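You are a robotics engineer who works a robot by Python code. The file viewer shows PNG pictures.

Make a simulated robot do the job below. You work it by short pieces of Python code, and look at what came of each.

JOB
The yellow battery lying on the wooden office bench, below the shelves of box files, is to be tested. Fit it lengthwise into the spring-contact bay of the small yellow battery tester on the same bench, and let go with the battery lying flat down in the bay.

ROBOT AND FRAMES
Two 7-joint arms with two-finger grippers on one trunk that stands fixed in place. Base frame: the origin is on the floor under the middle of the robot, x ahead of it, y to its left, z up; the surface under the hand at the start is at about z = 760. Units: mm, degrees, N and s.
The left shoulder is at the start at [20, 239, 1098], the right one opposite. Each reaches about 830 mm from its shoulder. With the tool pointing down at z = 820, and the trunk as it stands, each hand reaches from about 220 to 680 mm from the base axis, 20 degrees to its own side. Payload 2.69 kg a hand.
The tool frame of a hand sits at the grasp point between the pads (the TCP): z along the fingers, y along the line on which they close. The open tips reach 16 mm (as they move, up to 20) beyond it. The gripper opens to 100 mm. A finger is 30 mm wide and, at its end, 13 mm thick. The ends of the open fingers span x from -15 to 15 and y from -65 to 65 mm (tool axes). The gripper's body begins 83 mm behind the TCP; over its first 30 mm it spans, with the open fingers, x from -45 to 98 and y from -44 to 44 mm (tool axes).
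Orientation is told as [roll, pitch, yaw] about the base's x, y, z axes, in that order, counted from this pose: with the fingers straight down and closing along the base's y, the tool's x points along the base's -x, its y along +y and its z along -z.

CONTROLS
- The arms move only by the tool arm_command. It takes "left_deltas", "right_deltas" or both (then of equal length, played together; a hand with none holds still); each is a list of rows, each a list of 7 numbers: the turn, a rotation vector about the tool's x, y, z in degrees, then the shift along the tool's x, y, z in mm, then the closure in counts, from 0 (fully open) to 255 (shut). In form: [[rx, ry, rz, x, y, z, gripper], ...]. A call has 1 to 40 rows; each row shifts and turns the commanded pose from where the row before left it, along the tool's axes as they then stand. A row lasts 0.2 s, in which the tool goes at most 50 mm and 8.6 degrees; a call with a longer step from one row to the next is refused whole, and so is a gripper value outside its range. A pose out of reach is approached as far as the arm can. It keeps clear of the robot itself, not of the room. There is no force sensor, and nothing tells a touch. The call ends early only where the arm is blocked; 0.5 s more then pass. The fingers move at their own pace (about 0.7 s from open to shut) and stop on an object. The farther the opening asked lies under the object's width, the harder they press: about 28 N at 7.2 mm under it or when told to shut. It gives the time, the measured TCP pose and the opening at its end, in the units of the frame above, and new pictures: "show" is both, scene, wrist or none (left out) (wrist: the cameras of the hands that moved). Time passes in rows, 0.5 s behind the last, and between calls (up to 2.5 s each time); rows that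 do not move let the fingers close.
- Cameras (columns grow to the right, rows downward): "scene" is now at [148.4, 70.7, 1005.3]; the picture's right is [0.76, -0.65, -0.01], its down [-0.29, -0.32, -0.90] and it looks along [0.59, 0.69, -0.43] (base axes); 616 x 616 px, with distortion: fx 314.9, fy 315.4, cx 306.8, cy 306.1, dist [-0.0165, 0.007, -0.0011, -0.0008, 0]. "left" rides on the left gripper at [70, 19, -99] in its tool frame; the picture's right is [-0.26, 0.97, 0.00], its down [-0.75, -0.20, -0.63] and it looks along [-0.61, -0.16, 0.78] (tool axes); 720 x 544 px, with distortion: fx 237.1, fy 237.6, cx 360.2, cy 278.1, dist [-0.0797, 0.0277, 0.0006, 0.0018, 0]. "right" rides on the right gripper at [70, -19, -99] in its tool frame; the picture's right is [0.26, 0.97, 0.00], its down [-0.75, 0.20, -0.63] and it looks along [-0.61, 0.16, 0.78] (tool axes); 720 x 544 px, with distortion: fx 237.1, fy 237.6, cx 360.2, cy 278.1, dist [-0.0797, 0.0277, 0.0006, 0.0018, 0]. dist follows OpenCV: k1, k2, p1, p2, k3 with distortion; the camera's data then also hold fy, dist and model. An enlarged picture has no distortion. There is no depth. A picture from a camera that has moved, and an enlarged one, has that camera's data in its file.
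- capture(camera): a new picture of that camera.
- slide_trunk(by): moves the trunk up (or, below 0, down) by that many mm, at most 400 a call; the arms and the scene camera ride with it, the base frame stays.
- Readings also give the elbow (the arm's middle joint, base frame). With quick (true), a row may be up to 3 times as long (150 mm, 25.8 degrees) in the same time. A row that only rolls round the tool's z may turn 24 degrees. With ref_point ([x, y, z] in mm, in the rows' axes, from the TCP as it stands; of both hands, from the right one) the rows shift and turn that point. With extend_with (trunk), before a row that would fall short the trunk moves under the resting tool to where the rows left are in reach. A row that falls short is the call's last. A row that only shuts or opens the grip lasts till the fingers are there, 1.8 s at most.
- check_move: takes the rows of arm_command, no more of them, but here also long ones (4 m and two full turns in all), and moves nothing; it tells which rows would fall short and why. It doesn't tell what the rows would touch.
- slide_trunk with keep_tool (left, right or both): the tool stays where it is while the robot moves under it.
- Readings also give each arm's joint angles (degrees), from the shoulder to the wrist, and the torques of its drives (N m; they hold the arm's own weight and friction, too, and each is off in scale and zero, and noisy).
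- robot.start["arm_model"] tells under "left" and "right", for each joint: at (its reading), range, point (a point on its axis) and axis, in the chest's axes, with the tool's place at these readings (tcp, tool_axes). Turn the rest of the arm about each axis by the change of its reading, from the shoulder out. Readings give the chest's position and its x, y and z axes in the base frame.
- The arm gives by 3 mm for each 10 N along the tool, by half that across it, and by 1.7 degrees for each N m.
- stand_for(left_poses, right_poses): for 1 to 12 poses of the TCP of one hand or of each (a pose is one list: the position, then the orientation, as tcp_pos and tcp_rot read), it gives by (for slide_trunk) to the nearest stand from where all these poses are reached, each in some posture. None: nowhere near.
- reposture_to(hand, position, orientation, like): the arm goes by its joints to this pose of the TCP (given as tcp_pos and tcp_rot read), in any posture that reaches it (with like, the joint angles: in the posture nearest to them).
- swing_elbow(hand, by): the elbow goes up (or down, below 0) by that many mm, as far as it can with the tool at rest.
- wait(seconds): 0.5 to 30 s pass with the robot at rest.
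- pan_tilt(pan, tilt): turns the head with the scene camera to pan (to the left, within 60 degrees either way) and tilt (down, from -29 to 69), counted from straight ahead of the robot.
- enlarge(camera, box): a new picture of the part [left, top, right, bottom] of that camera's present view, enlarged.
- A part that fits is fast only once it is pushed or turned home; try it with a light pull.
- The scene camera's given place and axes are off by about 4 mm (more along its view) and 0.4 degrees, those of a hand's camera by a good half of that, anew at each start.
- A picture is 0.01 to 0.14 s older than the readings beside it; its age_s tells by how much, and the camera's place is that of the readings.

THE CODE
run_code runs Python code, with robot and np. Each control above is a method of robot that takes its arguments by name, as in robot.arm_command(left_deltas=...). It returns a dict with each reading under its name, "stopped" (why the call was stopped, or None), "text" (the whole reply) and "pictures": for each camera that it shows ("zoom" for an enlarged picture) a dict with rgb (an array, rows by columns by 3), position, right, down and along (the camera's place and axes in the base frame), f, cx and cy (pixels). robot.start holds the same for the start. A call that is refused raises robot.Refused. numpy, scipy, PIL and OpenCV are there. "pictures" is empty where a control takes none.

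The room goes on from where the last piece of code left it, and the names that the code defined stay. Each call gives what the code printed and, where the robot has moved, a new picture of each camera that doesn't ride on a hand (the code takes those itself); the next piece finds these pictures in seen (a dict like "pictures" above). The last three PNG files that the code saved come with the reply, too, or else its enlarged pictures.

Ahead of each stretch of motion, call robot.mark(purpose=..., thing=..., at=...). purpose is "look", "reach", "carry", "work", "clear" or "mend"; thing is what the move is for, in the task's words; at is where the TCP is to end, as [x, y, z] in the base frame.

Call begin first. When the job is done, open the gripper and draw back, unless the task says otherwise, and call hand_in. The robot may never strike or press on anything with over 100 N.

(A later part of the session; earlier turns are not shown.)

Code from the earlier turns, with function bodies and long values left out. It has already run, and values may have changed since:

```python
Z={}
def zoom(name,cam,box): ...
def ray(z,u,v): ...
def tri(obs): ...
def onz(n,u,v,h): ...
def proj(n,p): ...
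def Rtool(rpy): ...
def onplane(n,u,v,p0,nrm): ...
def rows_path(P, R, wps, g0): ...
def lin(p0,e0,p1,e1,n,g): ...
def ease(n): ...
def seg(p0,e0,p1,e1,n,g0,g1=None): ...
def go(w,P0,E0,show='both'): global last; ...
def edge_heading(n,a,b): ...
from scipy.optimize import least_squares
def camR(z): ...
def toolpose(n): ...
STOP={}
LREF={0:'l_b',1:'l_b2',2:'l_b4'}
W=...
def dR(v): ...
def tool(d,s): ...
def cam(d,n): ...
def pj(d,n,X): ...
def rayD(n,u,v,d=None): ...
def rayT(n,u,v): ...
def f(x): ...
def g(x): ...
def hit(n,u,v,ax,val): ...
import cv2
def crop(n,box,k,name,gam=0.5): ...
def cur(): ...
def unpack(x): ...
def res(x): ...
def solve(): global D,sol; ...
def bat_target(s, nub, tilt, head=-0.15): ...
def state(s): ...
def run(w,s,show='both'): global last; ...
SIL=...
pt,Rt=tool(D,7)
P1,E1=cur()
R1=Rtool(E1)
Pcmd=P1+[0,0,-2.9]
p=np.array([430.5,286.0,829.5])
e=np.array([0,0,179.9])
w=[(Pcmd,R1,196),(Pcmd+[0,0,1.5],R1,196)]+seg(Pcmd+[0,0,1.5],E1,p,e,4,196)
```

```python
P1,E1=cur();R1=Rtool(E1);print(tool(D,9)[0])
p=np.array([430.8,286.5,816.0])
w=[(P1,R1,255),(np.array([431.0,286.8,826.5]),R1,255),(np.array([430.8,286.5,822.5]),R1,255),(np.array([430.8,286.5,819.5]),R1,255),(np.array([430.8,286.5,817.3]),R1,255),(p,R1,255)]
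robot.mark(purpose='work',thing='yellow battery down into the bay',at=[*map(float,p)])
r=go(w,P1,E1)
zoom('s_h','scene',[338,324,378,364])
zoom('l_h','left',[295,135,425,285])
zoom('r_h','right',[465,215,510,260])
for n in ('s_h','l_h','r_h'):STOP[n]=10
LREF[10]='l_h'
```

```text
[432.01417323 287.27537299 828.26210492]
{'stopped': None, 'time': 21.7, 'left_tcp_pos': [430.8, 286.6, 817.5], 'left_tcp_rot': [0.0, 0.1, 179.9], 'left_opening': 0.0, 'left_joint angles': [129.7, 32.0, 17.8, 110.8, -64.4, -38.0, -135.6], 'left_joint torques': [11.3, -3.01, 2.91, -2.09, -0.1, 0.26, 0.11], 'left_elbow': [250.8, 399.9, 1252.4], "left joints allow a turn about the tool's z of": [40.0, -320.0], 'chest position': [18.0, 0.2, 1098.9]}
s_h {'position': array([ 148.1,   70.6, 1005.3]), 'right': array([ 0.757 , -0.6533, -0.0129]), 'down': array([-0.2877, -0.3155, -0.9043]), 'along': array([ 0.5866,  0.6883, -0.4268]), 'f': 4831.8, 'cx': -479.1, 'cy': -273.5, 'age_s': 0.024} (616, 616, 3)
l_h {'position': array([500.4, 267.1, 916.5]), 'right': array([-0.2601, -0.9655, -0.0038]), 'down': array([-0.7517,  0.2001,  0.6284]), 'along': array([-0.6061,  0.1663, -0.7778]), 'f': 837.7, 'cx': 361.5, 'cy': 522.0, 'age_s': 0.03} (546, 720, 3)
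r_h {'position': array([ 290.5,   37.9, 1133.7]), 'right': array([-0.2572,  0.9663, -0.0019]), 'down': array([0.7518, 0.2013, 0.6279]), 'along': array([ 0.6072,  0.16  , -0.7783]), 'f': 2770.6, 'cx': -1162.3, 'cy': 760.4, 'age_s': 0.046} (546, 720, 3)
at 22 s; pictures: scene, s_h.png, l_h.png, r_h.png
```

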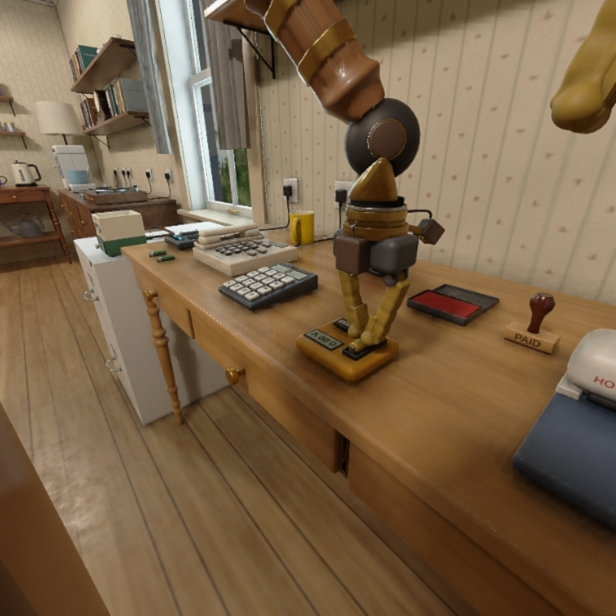

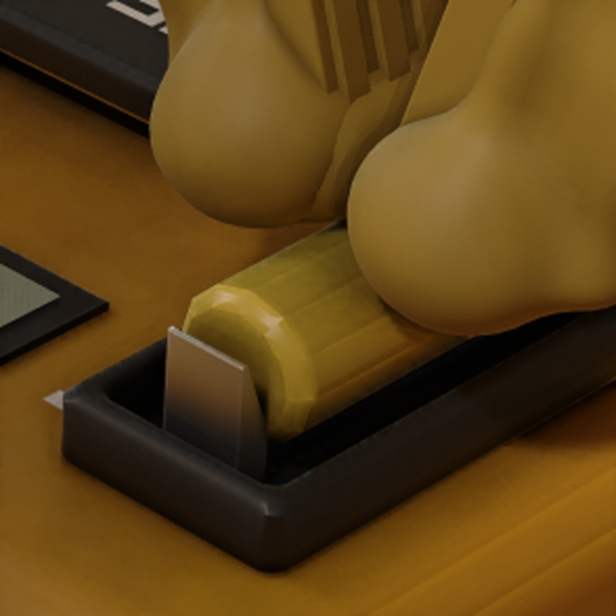

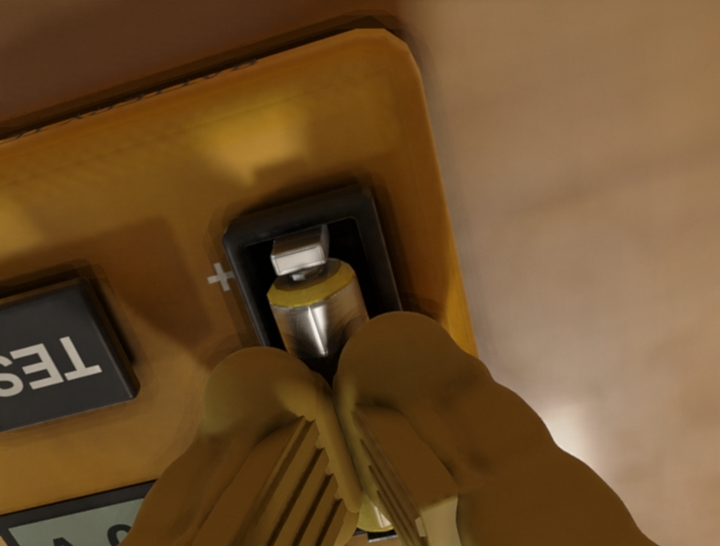

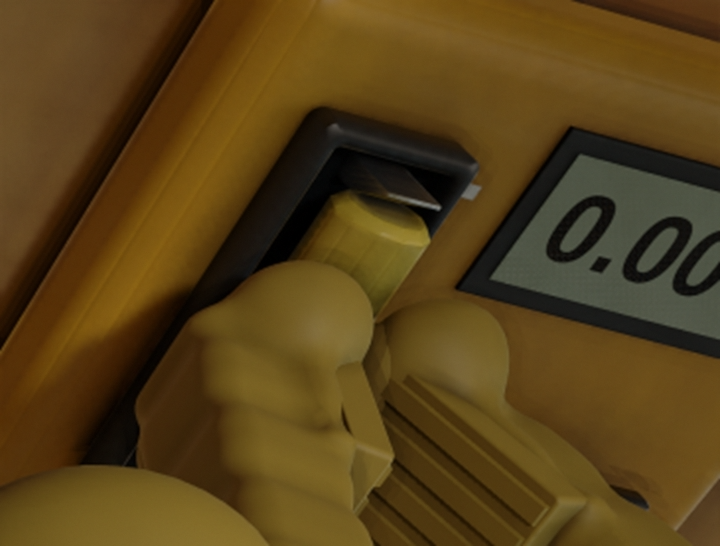

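```python
W['lcdA']+=[('s_g',108,304),('r_g',464,275)];W['lcdB']+=[('r_g',571,126)]
W['plB']+=[('l_g',286,230)];W['plC']+=[('l_g',333,217)];W['plD']+=[('l_g',338,236)];W['plA']+=[('l_g',293,249)]
W['mark']+=[('l_g',237,253)];W['lcdA']=[o for o in W['lcdA'] if o[0][0]!='r' or o[0]=='r_t']
W['sprA2']=[('s_g',168,325),('r_g',441,207),('l_g',376,504),('s_e',168,326),('r_e',441,207)]
W['sprB2']=[('s_g',241,364),('r_g',390,195),('l_g',413,498),('s_e',241,365),('r_e',389,195)]
W['lcdC']+=[('l_g',15,484)] if False else []
solve()
def cyl(bs):
    def g(x):
        A=np.array([408,x[0],x[1]]);Bq=np.array([450,x[2],x[3]]);a=Bq-A;o=[]
        for n,u,v in bs:
            p,w=rayD(n,u,v);m=np.cross(w,a);m/=np.linalg.norm(m);o.append(abs((A-p)@m)-x[4])
        return o
    s=least_squares(g,[286,795,286,795,6.9]);print(s.x.round(2),np.round(s.fun,2));return s.x
cyl([('s_g',220,281),('s_g',460,156),('s_g',300,432),('s_g',560,280),('l_g',282,270),('l_g',305,330),('l_g',352,480),('l_g',364,250),('l_g',381,305),('l_g',423,465),('r_g',333,198),('r_g',279,283),('r_g',430,245),('r_g',333,380)])
print('floor',hit('s_plus',268,357,0,D['plA'][0]),hit('s_plus',339,391,0,D['plA'][0]))
crop('s_g',(120,230,600,520),2,'c1.png',0.45);crop('l_g',(220,160,460,520),3,'c2.png',0.55);crop('s_c2',(120,330,600,616),2,'c3.png',0.45)
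```

```text
cost 62.20953509325101 434 5.0128664780208965
s [-0.09 -2.09  3.12  0.29 -0.   -0.23] [1.05 1.52 2.01 0.13 0.11 0.21]
l [ 2.5   0.52 -1.1  -0.13 -0.25 -0.  ] [0.33 0.88 1.08 0.14 0.15 0.13]
r [ 0.58 -0.58 -0.42  0.1   0.17  0.12] [1.18 1.21 1.49 0.15 0.14 0.15]
('L', 0) [ 0.19 -0.38  0.1  -0.04 -0.02 -0.01] [0.49 0.62 0.49 0.09 0.08 0.08]
('L', 1) [-0.79  0.06  0.12 -0.01  0.01  0.01] [0.45 0.34 0.4  0.08 0.08 0.08]
('L', 2) [ 0.18 -0.03 -0.27  0.   -0.   -0.  ] [0.4  0.34 0.42 0.08 0.08 0.08]
('L', 3) [ 0.16  0.14  0.04  0.   -0.   -0.  ] [0.41 0.38 0.46 0.08 0.08 0.08]
('L', 4) [ 0.02  0.    0.14 -0.   -0.    0.  ] [0.44 0.44 0.42 0.08 0.08 0.08]
('L', 5) [ 0.73 -0.08 -1.18 -0.   -0.02  0.02] [0.41 0.26 0.54 0.08 0.08 0.08]
('L', 6) [ 0.38  0.1  -0.59 -0.   -0.01  0.02] [0.49 0.26 0.52 0.08 0.08 0.08]
('L', 7) [-0.42 -0.11  0.72 -0.    0.02 -0.03] [0.41 0.27 0.57 0.08 0.08 0.09]
('L', 8) [-0.  0. -0. -0.  0. -0.] [0.5  0.5  0.5  0.08 0.08 0.08]
('L', 9) [-0.93  0.14  0.29  0.    0.01 -0.01] [0.57 0.29 0.58 0.08 0.08 0.08]
('L', 10) [-0. -0.  0.  0. -0.  0.] [0.5  0.5  0.5  0.08 0.08 0.08]
pad [ 10.19  22.62 -20.29] [0.18 0.23 1.32]
pad2 [  9.9   15.52 -22.39] [0.22 0.18 1.29]
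bn [24.91 -0.19 12.22] [0.34 0.17 1.39]
bm [-22.59   0.12  20.5 ] [0.48 0.27 1.34]
rad [6.79] [0.06]
nub0 [543.81 452.21 766.37] [0.95 0.92 1.54]
nub1 [585.24 489.59 766.09] [0.46 0.34 1.41]
lcdA [418.   310.35 785.81] [0.49 0.36 1.33]
lcdB [392.2  310.32 785.74] [0.47 0.36 1.34]
sprA [404.35 290.39 799.21] [0.47 0.33 1.32]
sprB [404.39 282.61 799.32] [0.48 0.35 1.32]
plA [455.31 290.25 797.67] [0.44 0.28 1.33]
plB [458.31 290.24 797.83] [0.45 0.28 1.33]
plC [458.26 282.56 797.92] [0.45 0.28 1.33]
plD [455.3  282.71 797.64] [0.45 0.27 1.33]
mark [453.15 301.99 785.95] [0.45 0.31 1.38]
lcdC [417.72 365.84 785.9 ] [0.49 0.57 1.43]
sprA2 [402.83 290.4  799.3 ] [0.51 0.37 1.32]
sprB2 [402.98 282.8  799.24] [0.49 0.35 1.31]
[286.57 795.58 286.18 796.29   6.73] [-0.12 -0.27  0.13 -0.26  0.26 -0.2   0.34 -0.1   0.28  0.25 -0.01 -0.27
  0.17 -0.19]
floor [455.3 289.9 787.3] [455.3 282.5 787.3]
at 22 s; pictures: c1.png, c2.png, c3.png
```

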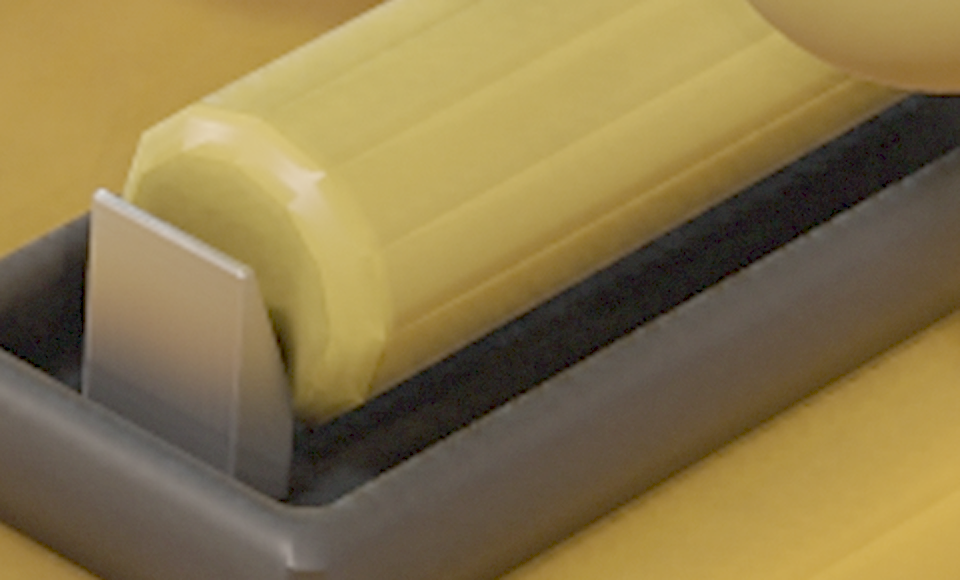

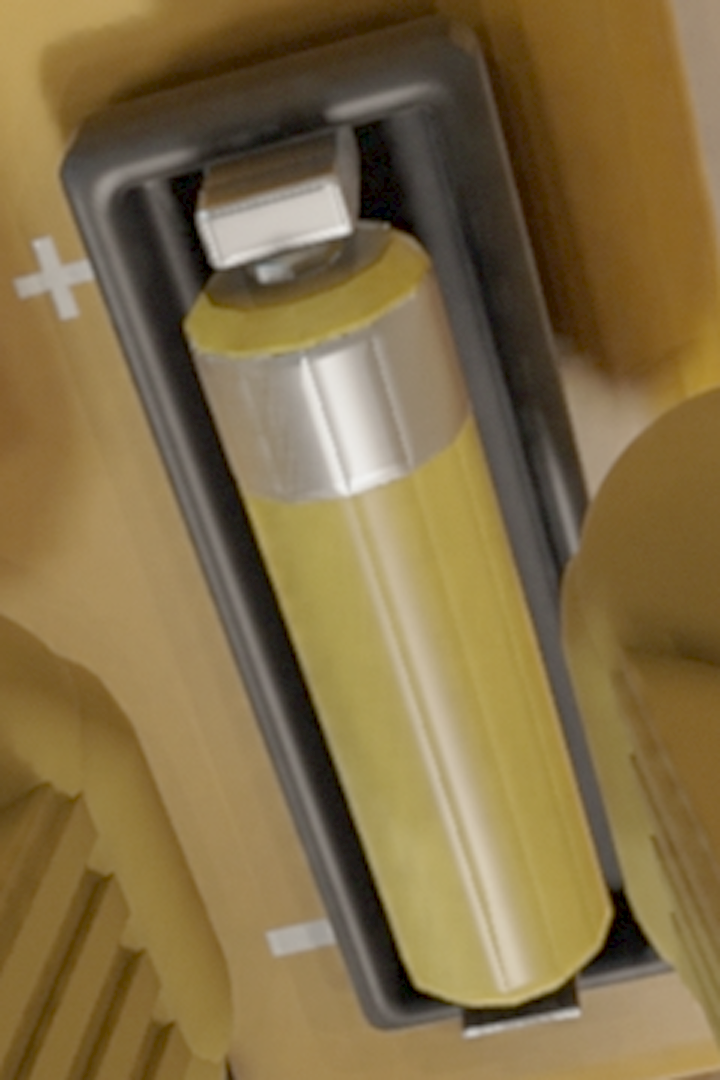

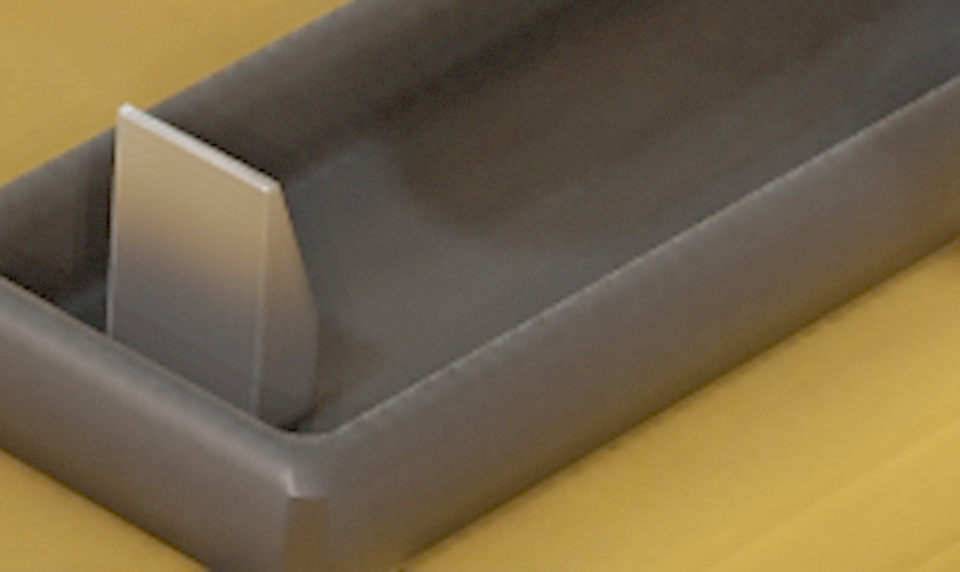

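```python
P1,E1=cur();R1=Rtool(E1)
w=[(P1+np.array([0,0,-4.0])*t,R1,255) for t in ease(3)]
robot.mark(purpose='work',thing='yellow battery down into the bay',at=[430.8,286.6,815.5])
r=go(w,P1,E1)
zoom('s_i','scene',[338,324,378,364])
zoom('l_i','left',[295,135,425,285])
zoom('r_i','right',[465,215,510,260])
for n in ('s_i','l_i','r_i'):STOP[n]=11
LREF[11]='l_i'
```

```text
{'stopped': None, 'time': 22.5, 'left_tcp_pos': [430.8, 286.1, 817.1], 'left_tcp_rot': [-0.1, 0.2, 179.9], 'left_opening': 0.0, 'left_joint angles': [129.5, 31.7, 17.8, 110.7, -64.5, -37.8, -135.3], 'left_joint torques': [8.27, -3.26, 3.05, -1.27, 0.22, 0.69, 0.11], 'left_elbow': [254.1, 400.0, 1255.1], "left joints allow a turn about the tool's z of": [40.0, -320.0], 'chest position': [19.2, 0.0, 1098.6]}
s_i {'position': array([ 147.6,   70.5, 1005.5]), 'right': array([ 0.757 , -0.6533, -0.0125]), 'down': array([-0.2871, -0.3154, -0.9045]), 'along': array([ 0.5869,  0.6883, -0.4263]), 'f': 4831.8, 'cx': -479.1, 'cy': -273.5, 'age_s': 0.041} (616, 616, 3)
l_i {'position': array([500.8, 266.5, 917.5]), 'right': array([-0.2607, -0.9654, -0.0035]), 'down': array([-0.7524,  0.201 ,  0.6273]), 'along': array([-0.6049,  0.1662, -0.7787]), 'f': 837.7, 'cx': 361.5, 'cy': 522.0, 'age_s': 0.047} (546, 720, 3)
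r_i {'position': array([ 289.5,   38.3, 1132.4]), 'right': array([-0.2589,  0.9659, -0.0017]), 'down': array([0.7501, 0.2021, 0.6298]), 'along': array([ 0.6087,  0.1617, -0.7768]), 'f': 2770.6, 'cx': -1162.3, 'cy': 760.4, 'age_s': 0.03} (546, 720, 3)
at 22 s; pictures: scene, s_i.png, l_i.png, r_i.png
```

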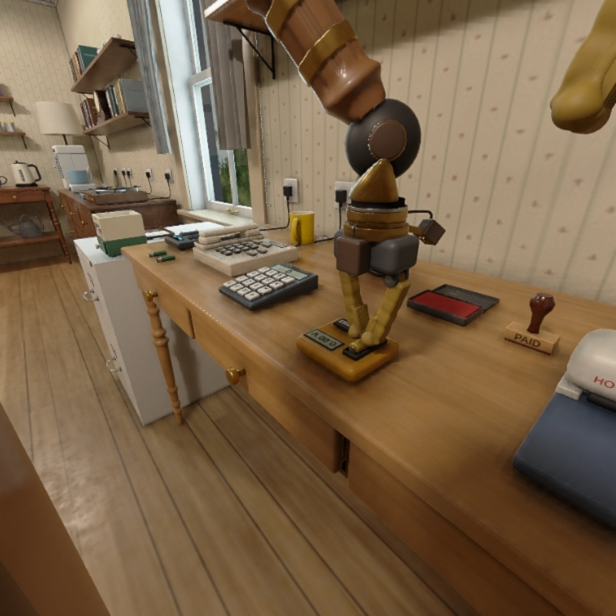

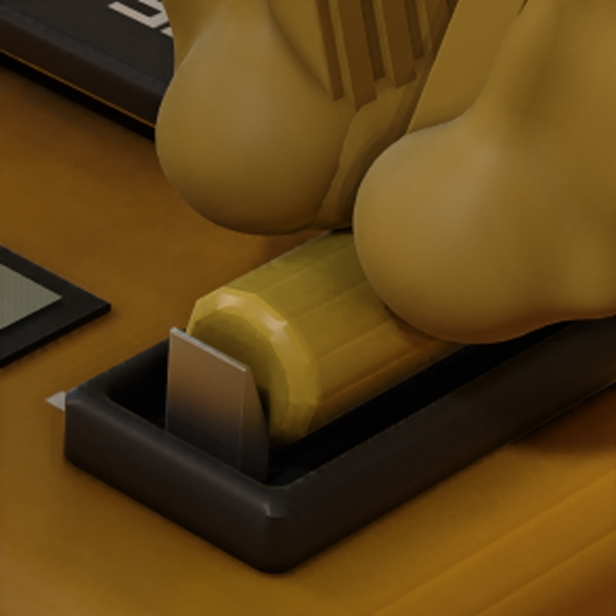

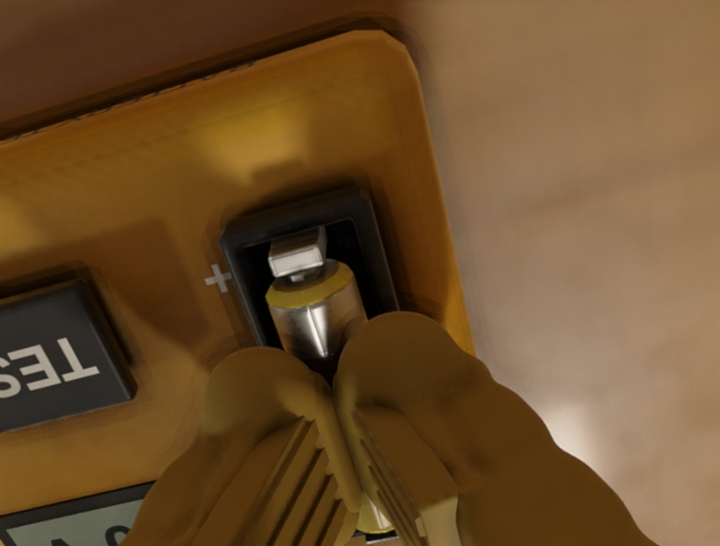

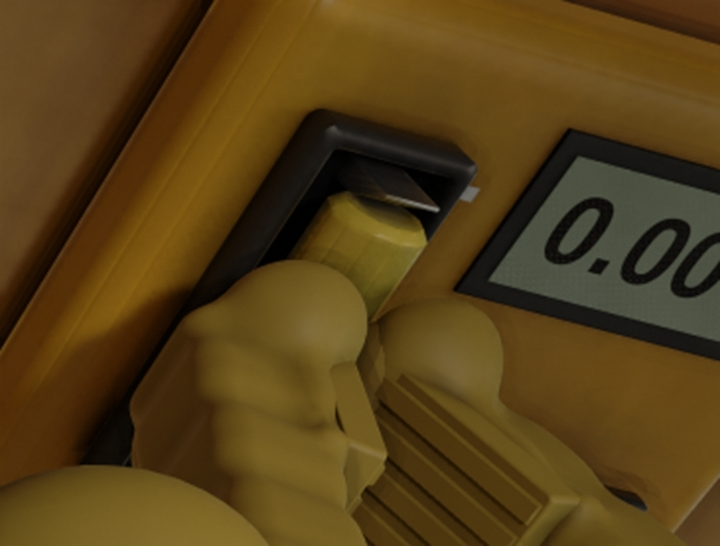

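```python
zoom('s_j','scene',[338,324,378,364]);STOP['s_j']=11
def shift(a,b,box):
    A=cv2.cvtColor(Z[a]['rgb'],cv2.COLOR_RGB2GRAY).astype(np.float32);Bm=cv2.cvtColor(Z[b]['rgb'],cv2.COLOR_RGB2GRAY).astype(np.float32)
    l,t,r_,bt=box;m=cv2.matchTemplate(Bm[t-25:bt+25,l-25:r_+25],A[t:bt,l:r_],cv2.TM_CCOEFF_NORMED)
    m=cv2.resize(m,None,fx=10,fy=10,interpolation=cv2.INTER_CUBIC);y,x=np.unravel_index(m.argmax(),m.shape);return np.array([(x-4.5)/10-25,(y-4.5)/10-25])
for b in ('s_e','s_f2','s_g','s_h','s_i','s_j'):
    ref=shift('s_g',b,(30,270,120,420));print(b,'bat',(shift('s_g',b,(195,272,290,322))-ref).round(1),'spring',(shift('s_g',b,(160,345,235,420))-ref).round(1),'ref',ref)
print('face centre',hit('s_g',235,364,1,286.5),'free',hit('s_c2',253,237,1,286.6))
print('spring',[hit('s_c2',*uv,1,282.6) for uv in [(258.5,421.5),(278.5,490),(277.5,535)]])
print('wall',hit('s_g',400,403,1,278.0),hit('s_g',130,360,1,297.0))
print('table',[hit('s_t',*uv,1,y) for uv,y in [((400,385),266),((400,385),268),((400,385),270)]], hit('s_b',330,333,1,447))
crop('s_plus',(60,230,400,480),3,'c2.png',0.35)
```

```text
s_j {'position': array([ 147.6,   70.5, 1005.5]), 'right': array([ 0.757 , -0.6533, -0.0125]), 'down': array([-0.2871, -0.3154, -0.9045]), 'along': array([ 0.5869,  0.6883, -0.4263]), 'f': 4831.8, 'cx': -479.1, 'cy': -273.5, 'age_s': 0.041} (616, 616, 3)
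s_e bat [  3.1 -12.2] spring [-0.9  0.7] ref [0.35 0.55]
s_f2 bat [0.4 1.1] spring [-0.1 -0.1] ref [1.75 2.45]
s_g bat [0. 0.] spring [ 0.  -0.1] ref [-0.05  0.05]
s_h bat [-0.9  0.7] spring [0. 0.] ref [1.35 1.45]
s_i bat [1.1 2.6] spring [ 0.  -0.1] ref [3.35 2.55]
s_j bat [1.1 2.6] spring [ 0.  -0.1] ref [3.35 2.55]
face centre [406.6 286.5 796. ] free [407.3 286.6 813.2]
spring [array([404.6, 282.6, 799.2]), array([407.6, 282.6, 791.5]), array([407.9, 282.6, 787.1])]
wall [417.1 278.  792. ] [405.9 297.  791.7]
table [array([431.1, 266. , 764.9]), array([434.1, 268. , 762.4]), array([437. , 270. , 759.9])] [574.2 447.  757.1]
at 22 s; pictures: s_j.png, c2.png
```

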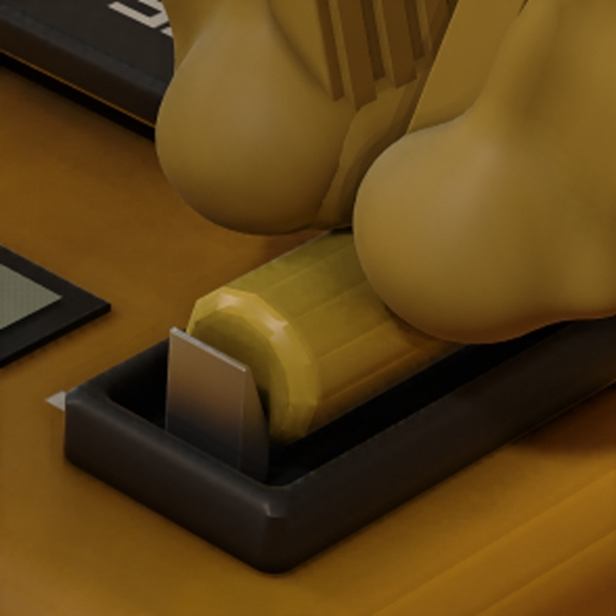

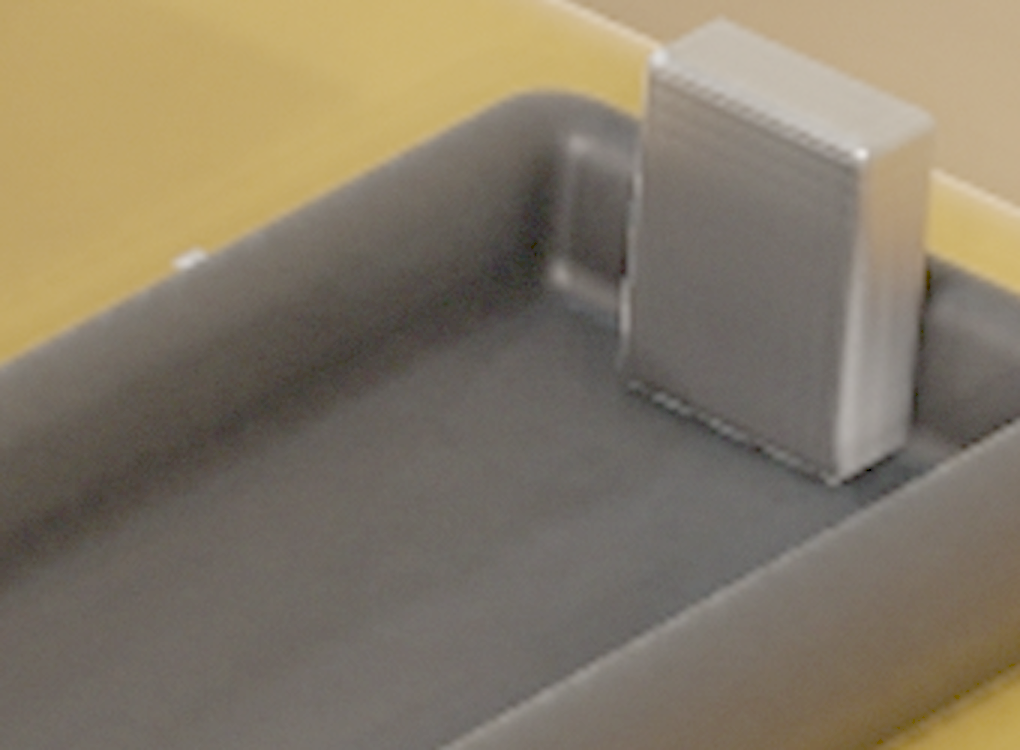

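```python
P1,E1=cur();R1=Rtool(E1)
w=[(P1+np.array([0,0.3,-5.0])*t,R1,255) for t in ease(3)]
robot.mark(purpose='work',thing='yellow battery down into the bay',at=[430.8,286.4,815.0])
r=go(w,P1,E1)
zoom('s_k','scene',[338,324,378,364])
zoom('l_k','left',[295,135,425,285])
for n in ('s_k','l_k'):STOP[n]=12
LREF[12]='l_k'
ref=shift('s_g','s_k',(30,270,120,420));print('bat',(shift('s_g','s_k',(195,272,290,322))-ref).round(1),'spring',(shift('s_g','s_k',(160,345,235,420))-ref).round(1),ref)
```

```text
{'stopped': None, 'time': 23.2, 'left_tcp_pos': [430.2, 285.2, 817.0], 'left_tcp_rot': [-0.3, 0.2, 179.8], 'left_opening': 0.0, 'left_joint angles': [129.3, 31.6, 17.8, 110.5, -64.4, -37.8, -135.4], 'left_joint torques': [4.43, -3.4, 1.82, -1.26, -0.14, 1.61, 0.08], 'left_elbow': [255.1, 398.0, 1253.9], "left joints allow a turn about the tool's z of": [40.0, -330.0], 'chest position': [15.2, -0.9, 1097.9]}
s_k {'position': array([ 146.6,   70.1, 1005.7]), 'right': array([ 0.757 , -0.6532, -0.0119]), 'down': array([-0.2861, -0.3151, -0.9049]), 'along': array([ 0.5874,  0.6885, -0.4254]), 'f': 4831.8, 'cx': -479.1, 'cy': -273.5, 'age_s': 0.041} (616, 616, 3)
l_k {'position': array([500.7, 266.1, 917.3]), 'right': array([-0.2607, -0.9655, -0.0056]), 'down': array([-0.7528,  0.1996,  0.6272]), 'along': array([-0.6044,  0.1677, -0.7788]), 'f': 837.7, 'cx': 361.5, 'cy': 522.0, 'age_s': 0.047} (546, 720, 3)
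bat [2.2 3.8] spring [ 0.7 -0.2] [7.55 4.55]
at 23 s; pictures: scene, s_k.png, l_k.png
```

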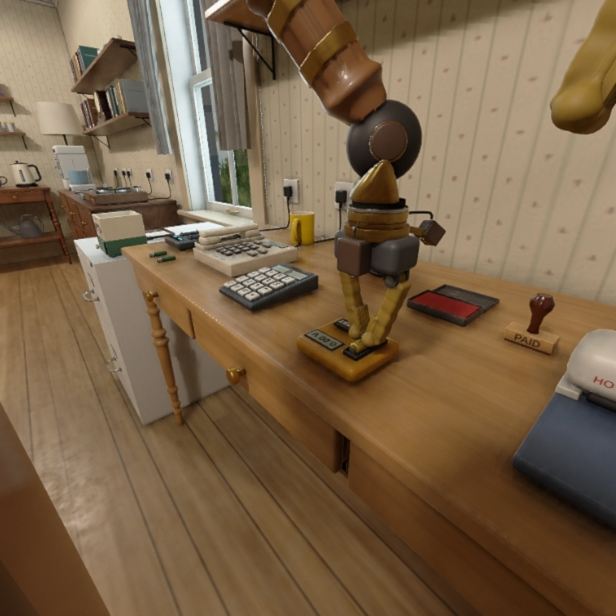

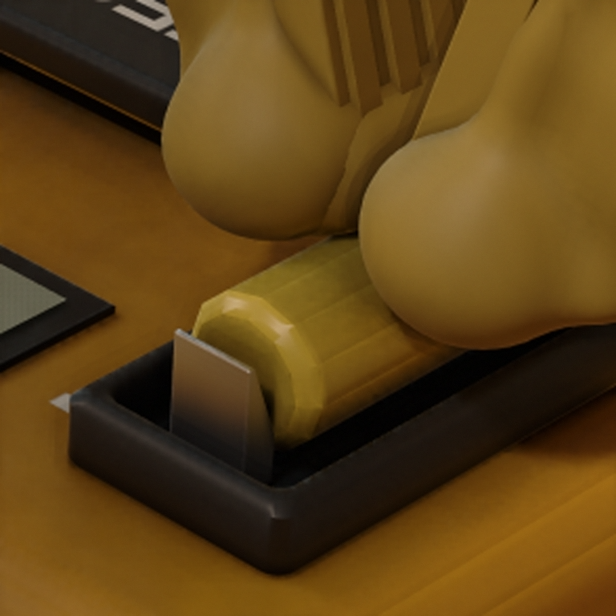

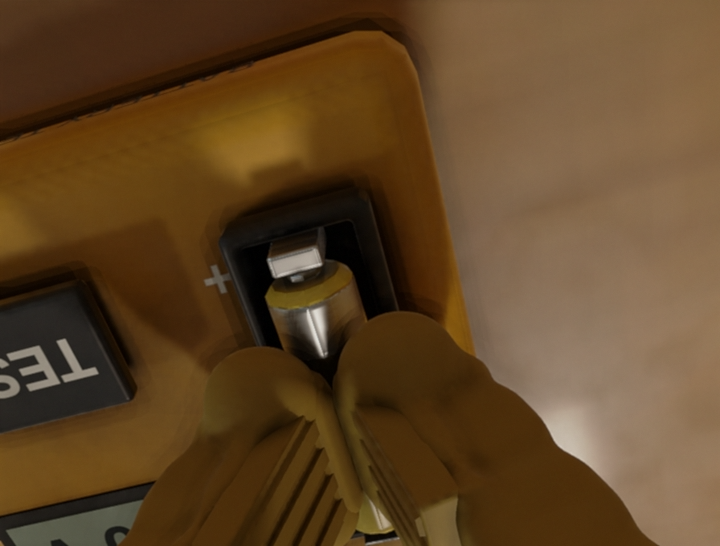

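```python
P1,E1=cur();R1=Rtool(E1)
dz=[5,12,24,44,70,95,113,120];gs=[255,255,255,220,140,60,0,0]
w=[(P1+np.array([0,0,z]),R1,g) for z,g in zip(dz,gs)]
robot.mark(purpose='clear',thing='yellow battery',at=[430.5,286.5,926.5])
r=go(w,P1,E1)
zoom('s_m','scene',[325,312,405,392])
zoom('s_n','scene',[338,324,388,364])
zoom('l_m','left',[290,120,400,230])
for n in ('s_m','l_m','s_n'):STOP[n]=13
LREF[13]='l_m'
```

```text
{'stopped': None, 'time': 25.3, 'left_tcp_pos': [429.4, 284.4, 927.8], 'left_tcp_rot': [-0.1, 0.2, 179.9], 'left_opening': 99.9, 'left_joint angles': [144.7, 35.7, 21.2, 112.4, -55.1, -52.9, -141.7], 'left_joint torques': [12.22, -4.87, 4.94, -3.88, -0.01, 0.03, 0.1], 'left_elbow': [199.2, 418.5, 1299.9], "left joints allow a turn about the tool's z of": [30.0, -280.0], 'chest position': [18.5, -0.3, 1097.9]}
s_m {'position': array([ 148.5,   70.7, 1005.2]), 'right': array([ 0.757 , -0.6533, -0.0131]), 'down': array([-0.2881, -0.3157, -0.9041]), 'along': array([ 0.5865,  0.6882, -0.4272]), 'f': 2413.5, 'cx': -139.5, 'cy': -44.7, 'age_s': 0.041} (616, 616, 3)
s_n {'position': array([ 148.5,   70.7, 1005.2]), 'right': array([ 0.757 , -0.6533, -0.0131]), 'down': array([-0.2881, -0.3157, -0.9041]), 'along': array([ 0.5865,  0.6882, -0.4272]), 'f': 3862.3, 'cx': -382.9, 'cy': -157.4, 'age_s': 0.041} (616, 616, 3)
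l_m {'position': array([ 500.7,  264.9, 1025.6]), 'right': array([-0.2592, -0.9658, -0.0021]), 'down': array([-0.7523,  0.2005,  0.6275]), 'along': array([-0.6056,  0.1641, -0.7786]), 'f': 1116.0, 'cx': 435.9, 'cy': 773.1, 'age_s': 0.048} (546, 720, 3)
at 25 s; pictures: scene, s_m.png, s_n.png, l_m.png
```

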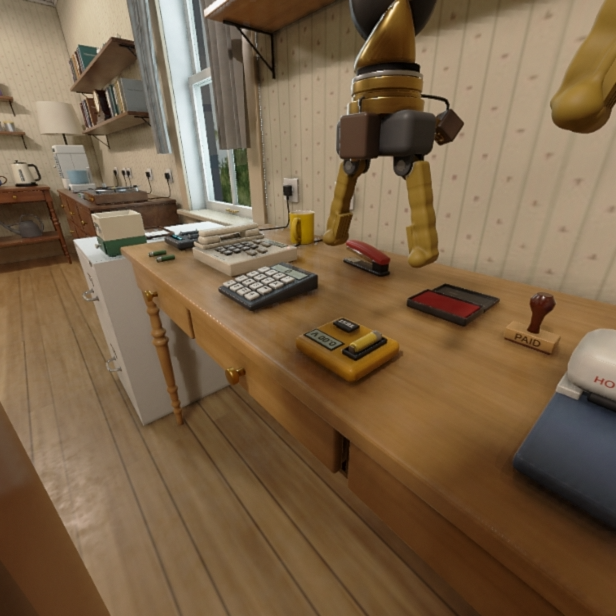

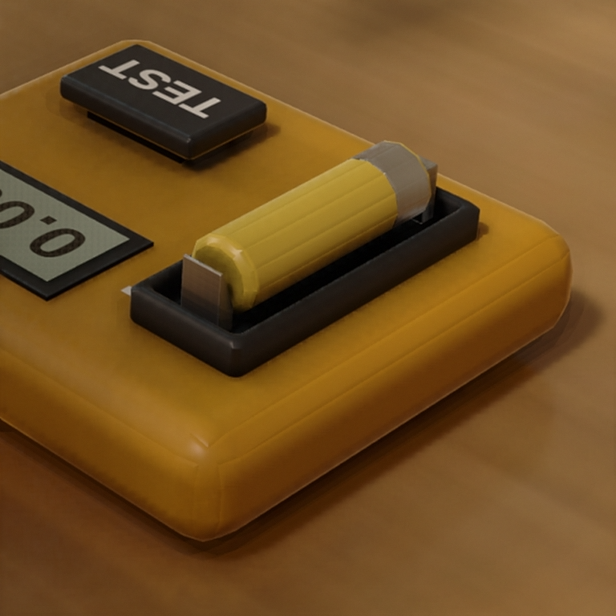

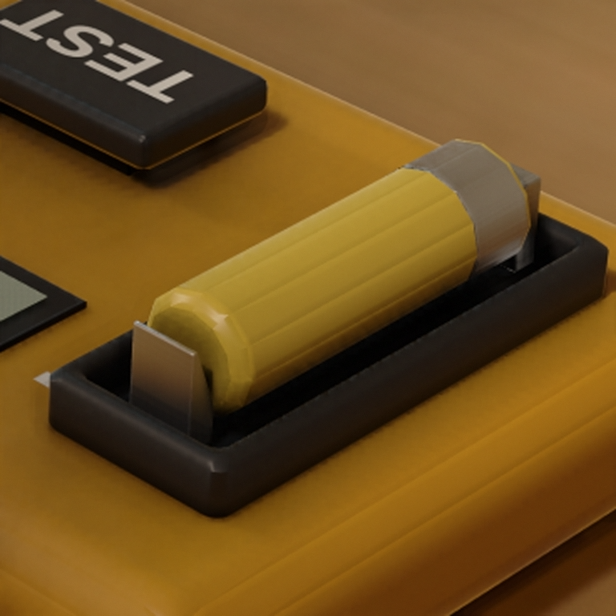

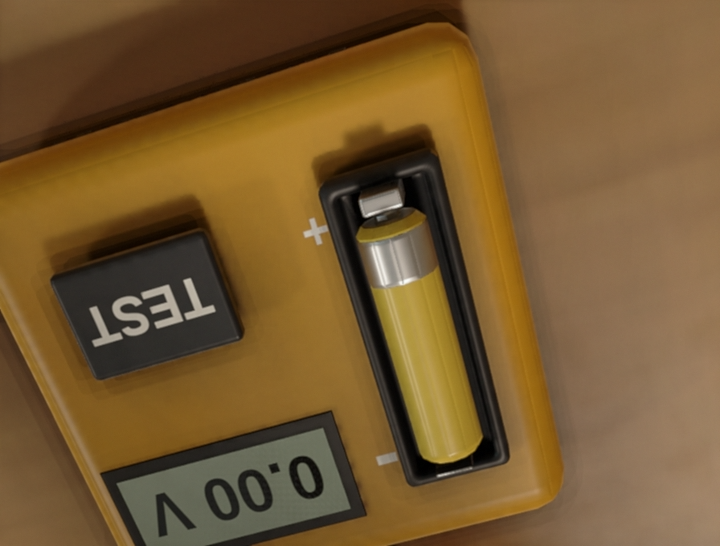

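```python
cyl([('s_n',180,287),('s_n',400,169),('s_n',445,144),('s_n',245,404),('s_n',470,277),('s_n',510,258),('l_m',357,236),('l_m',372,287),('l_m',420,452),('l_m',426,217),('l_m',440,268),('l_m',482,438)])
print('block',[pj(D,'l_m',D[k]).round(1) for k in ('plA','plB','plC','plD')],'lcd',pj(D,'l_m',D['lcdA']).round(1),pj(D,'s_n',D['lcdA']).round(1))
```

```text
[285.65 796.1  285.55 796.54   6.75] [-0.18 -0.05  0.06 -0.16 -0.16  0.16  0.07  0.04  0.05 -0.04  0.18  0.03]
block [array([362.4, 216.2]), array([357.6, 199.5]), array([397.1, 188. ]), array([400.9, 204.8])] lcd [329.4 408. ] [ 86.5 304.5]
at 25 s; pictures: none, as the robot has not moved
```

Request:
hand_in()

```text
Handed in.
```

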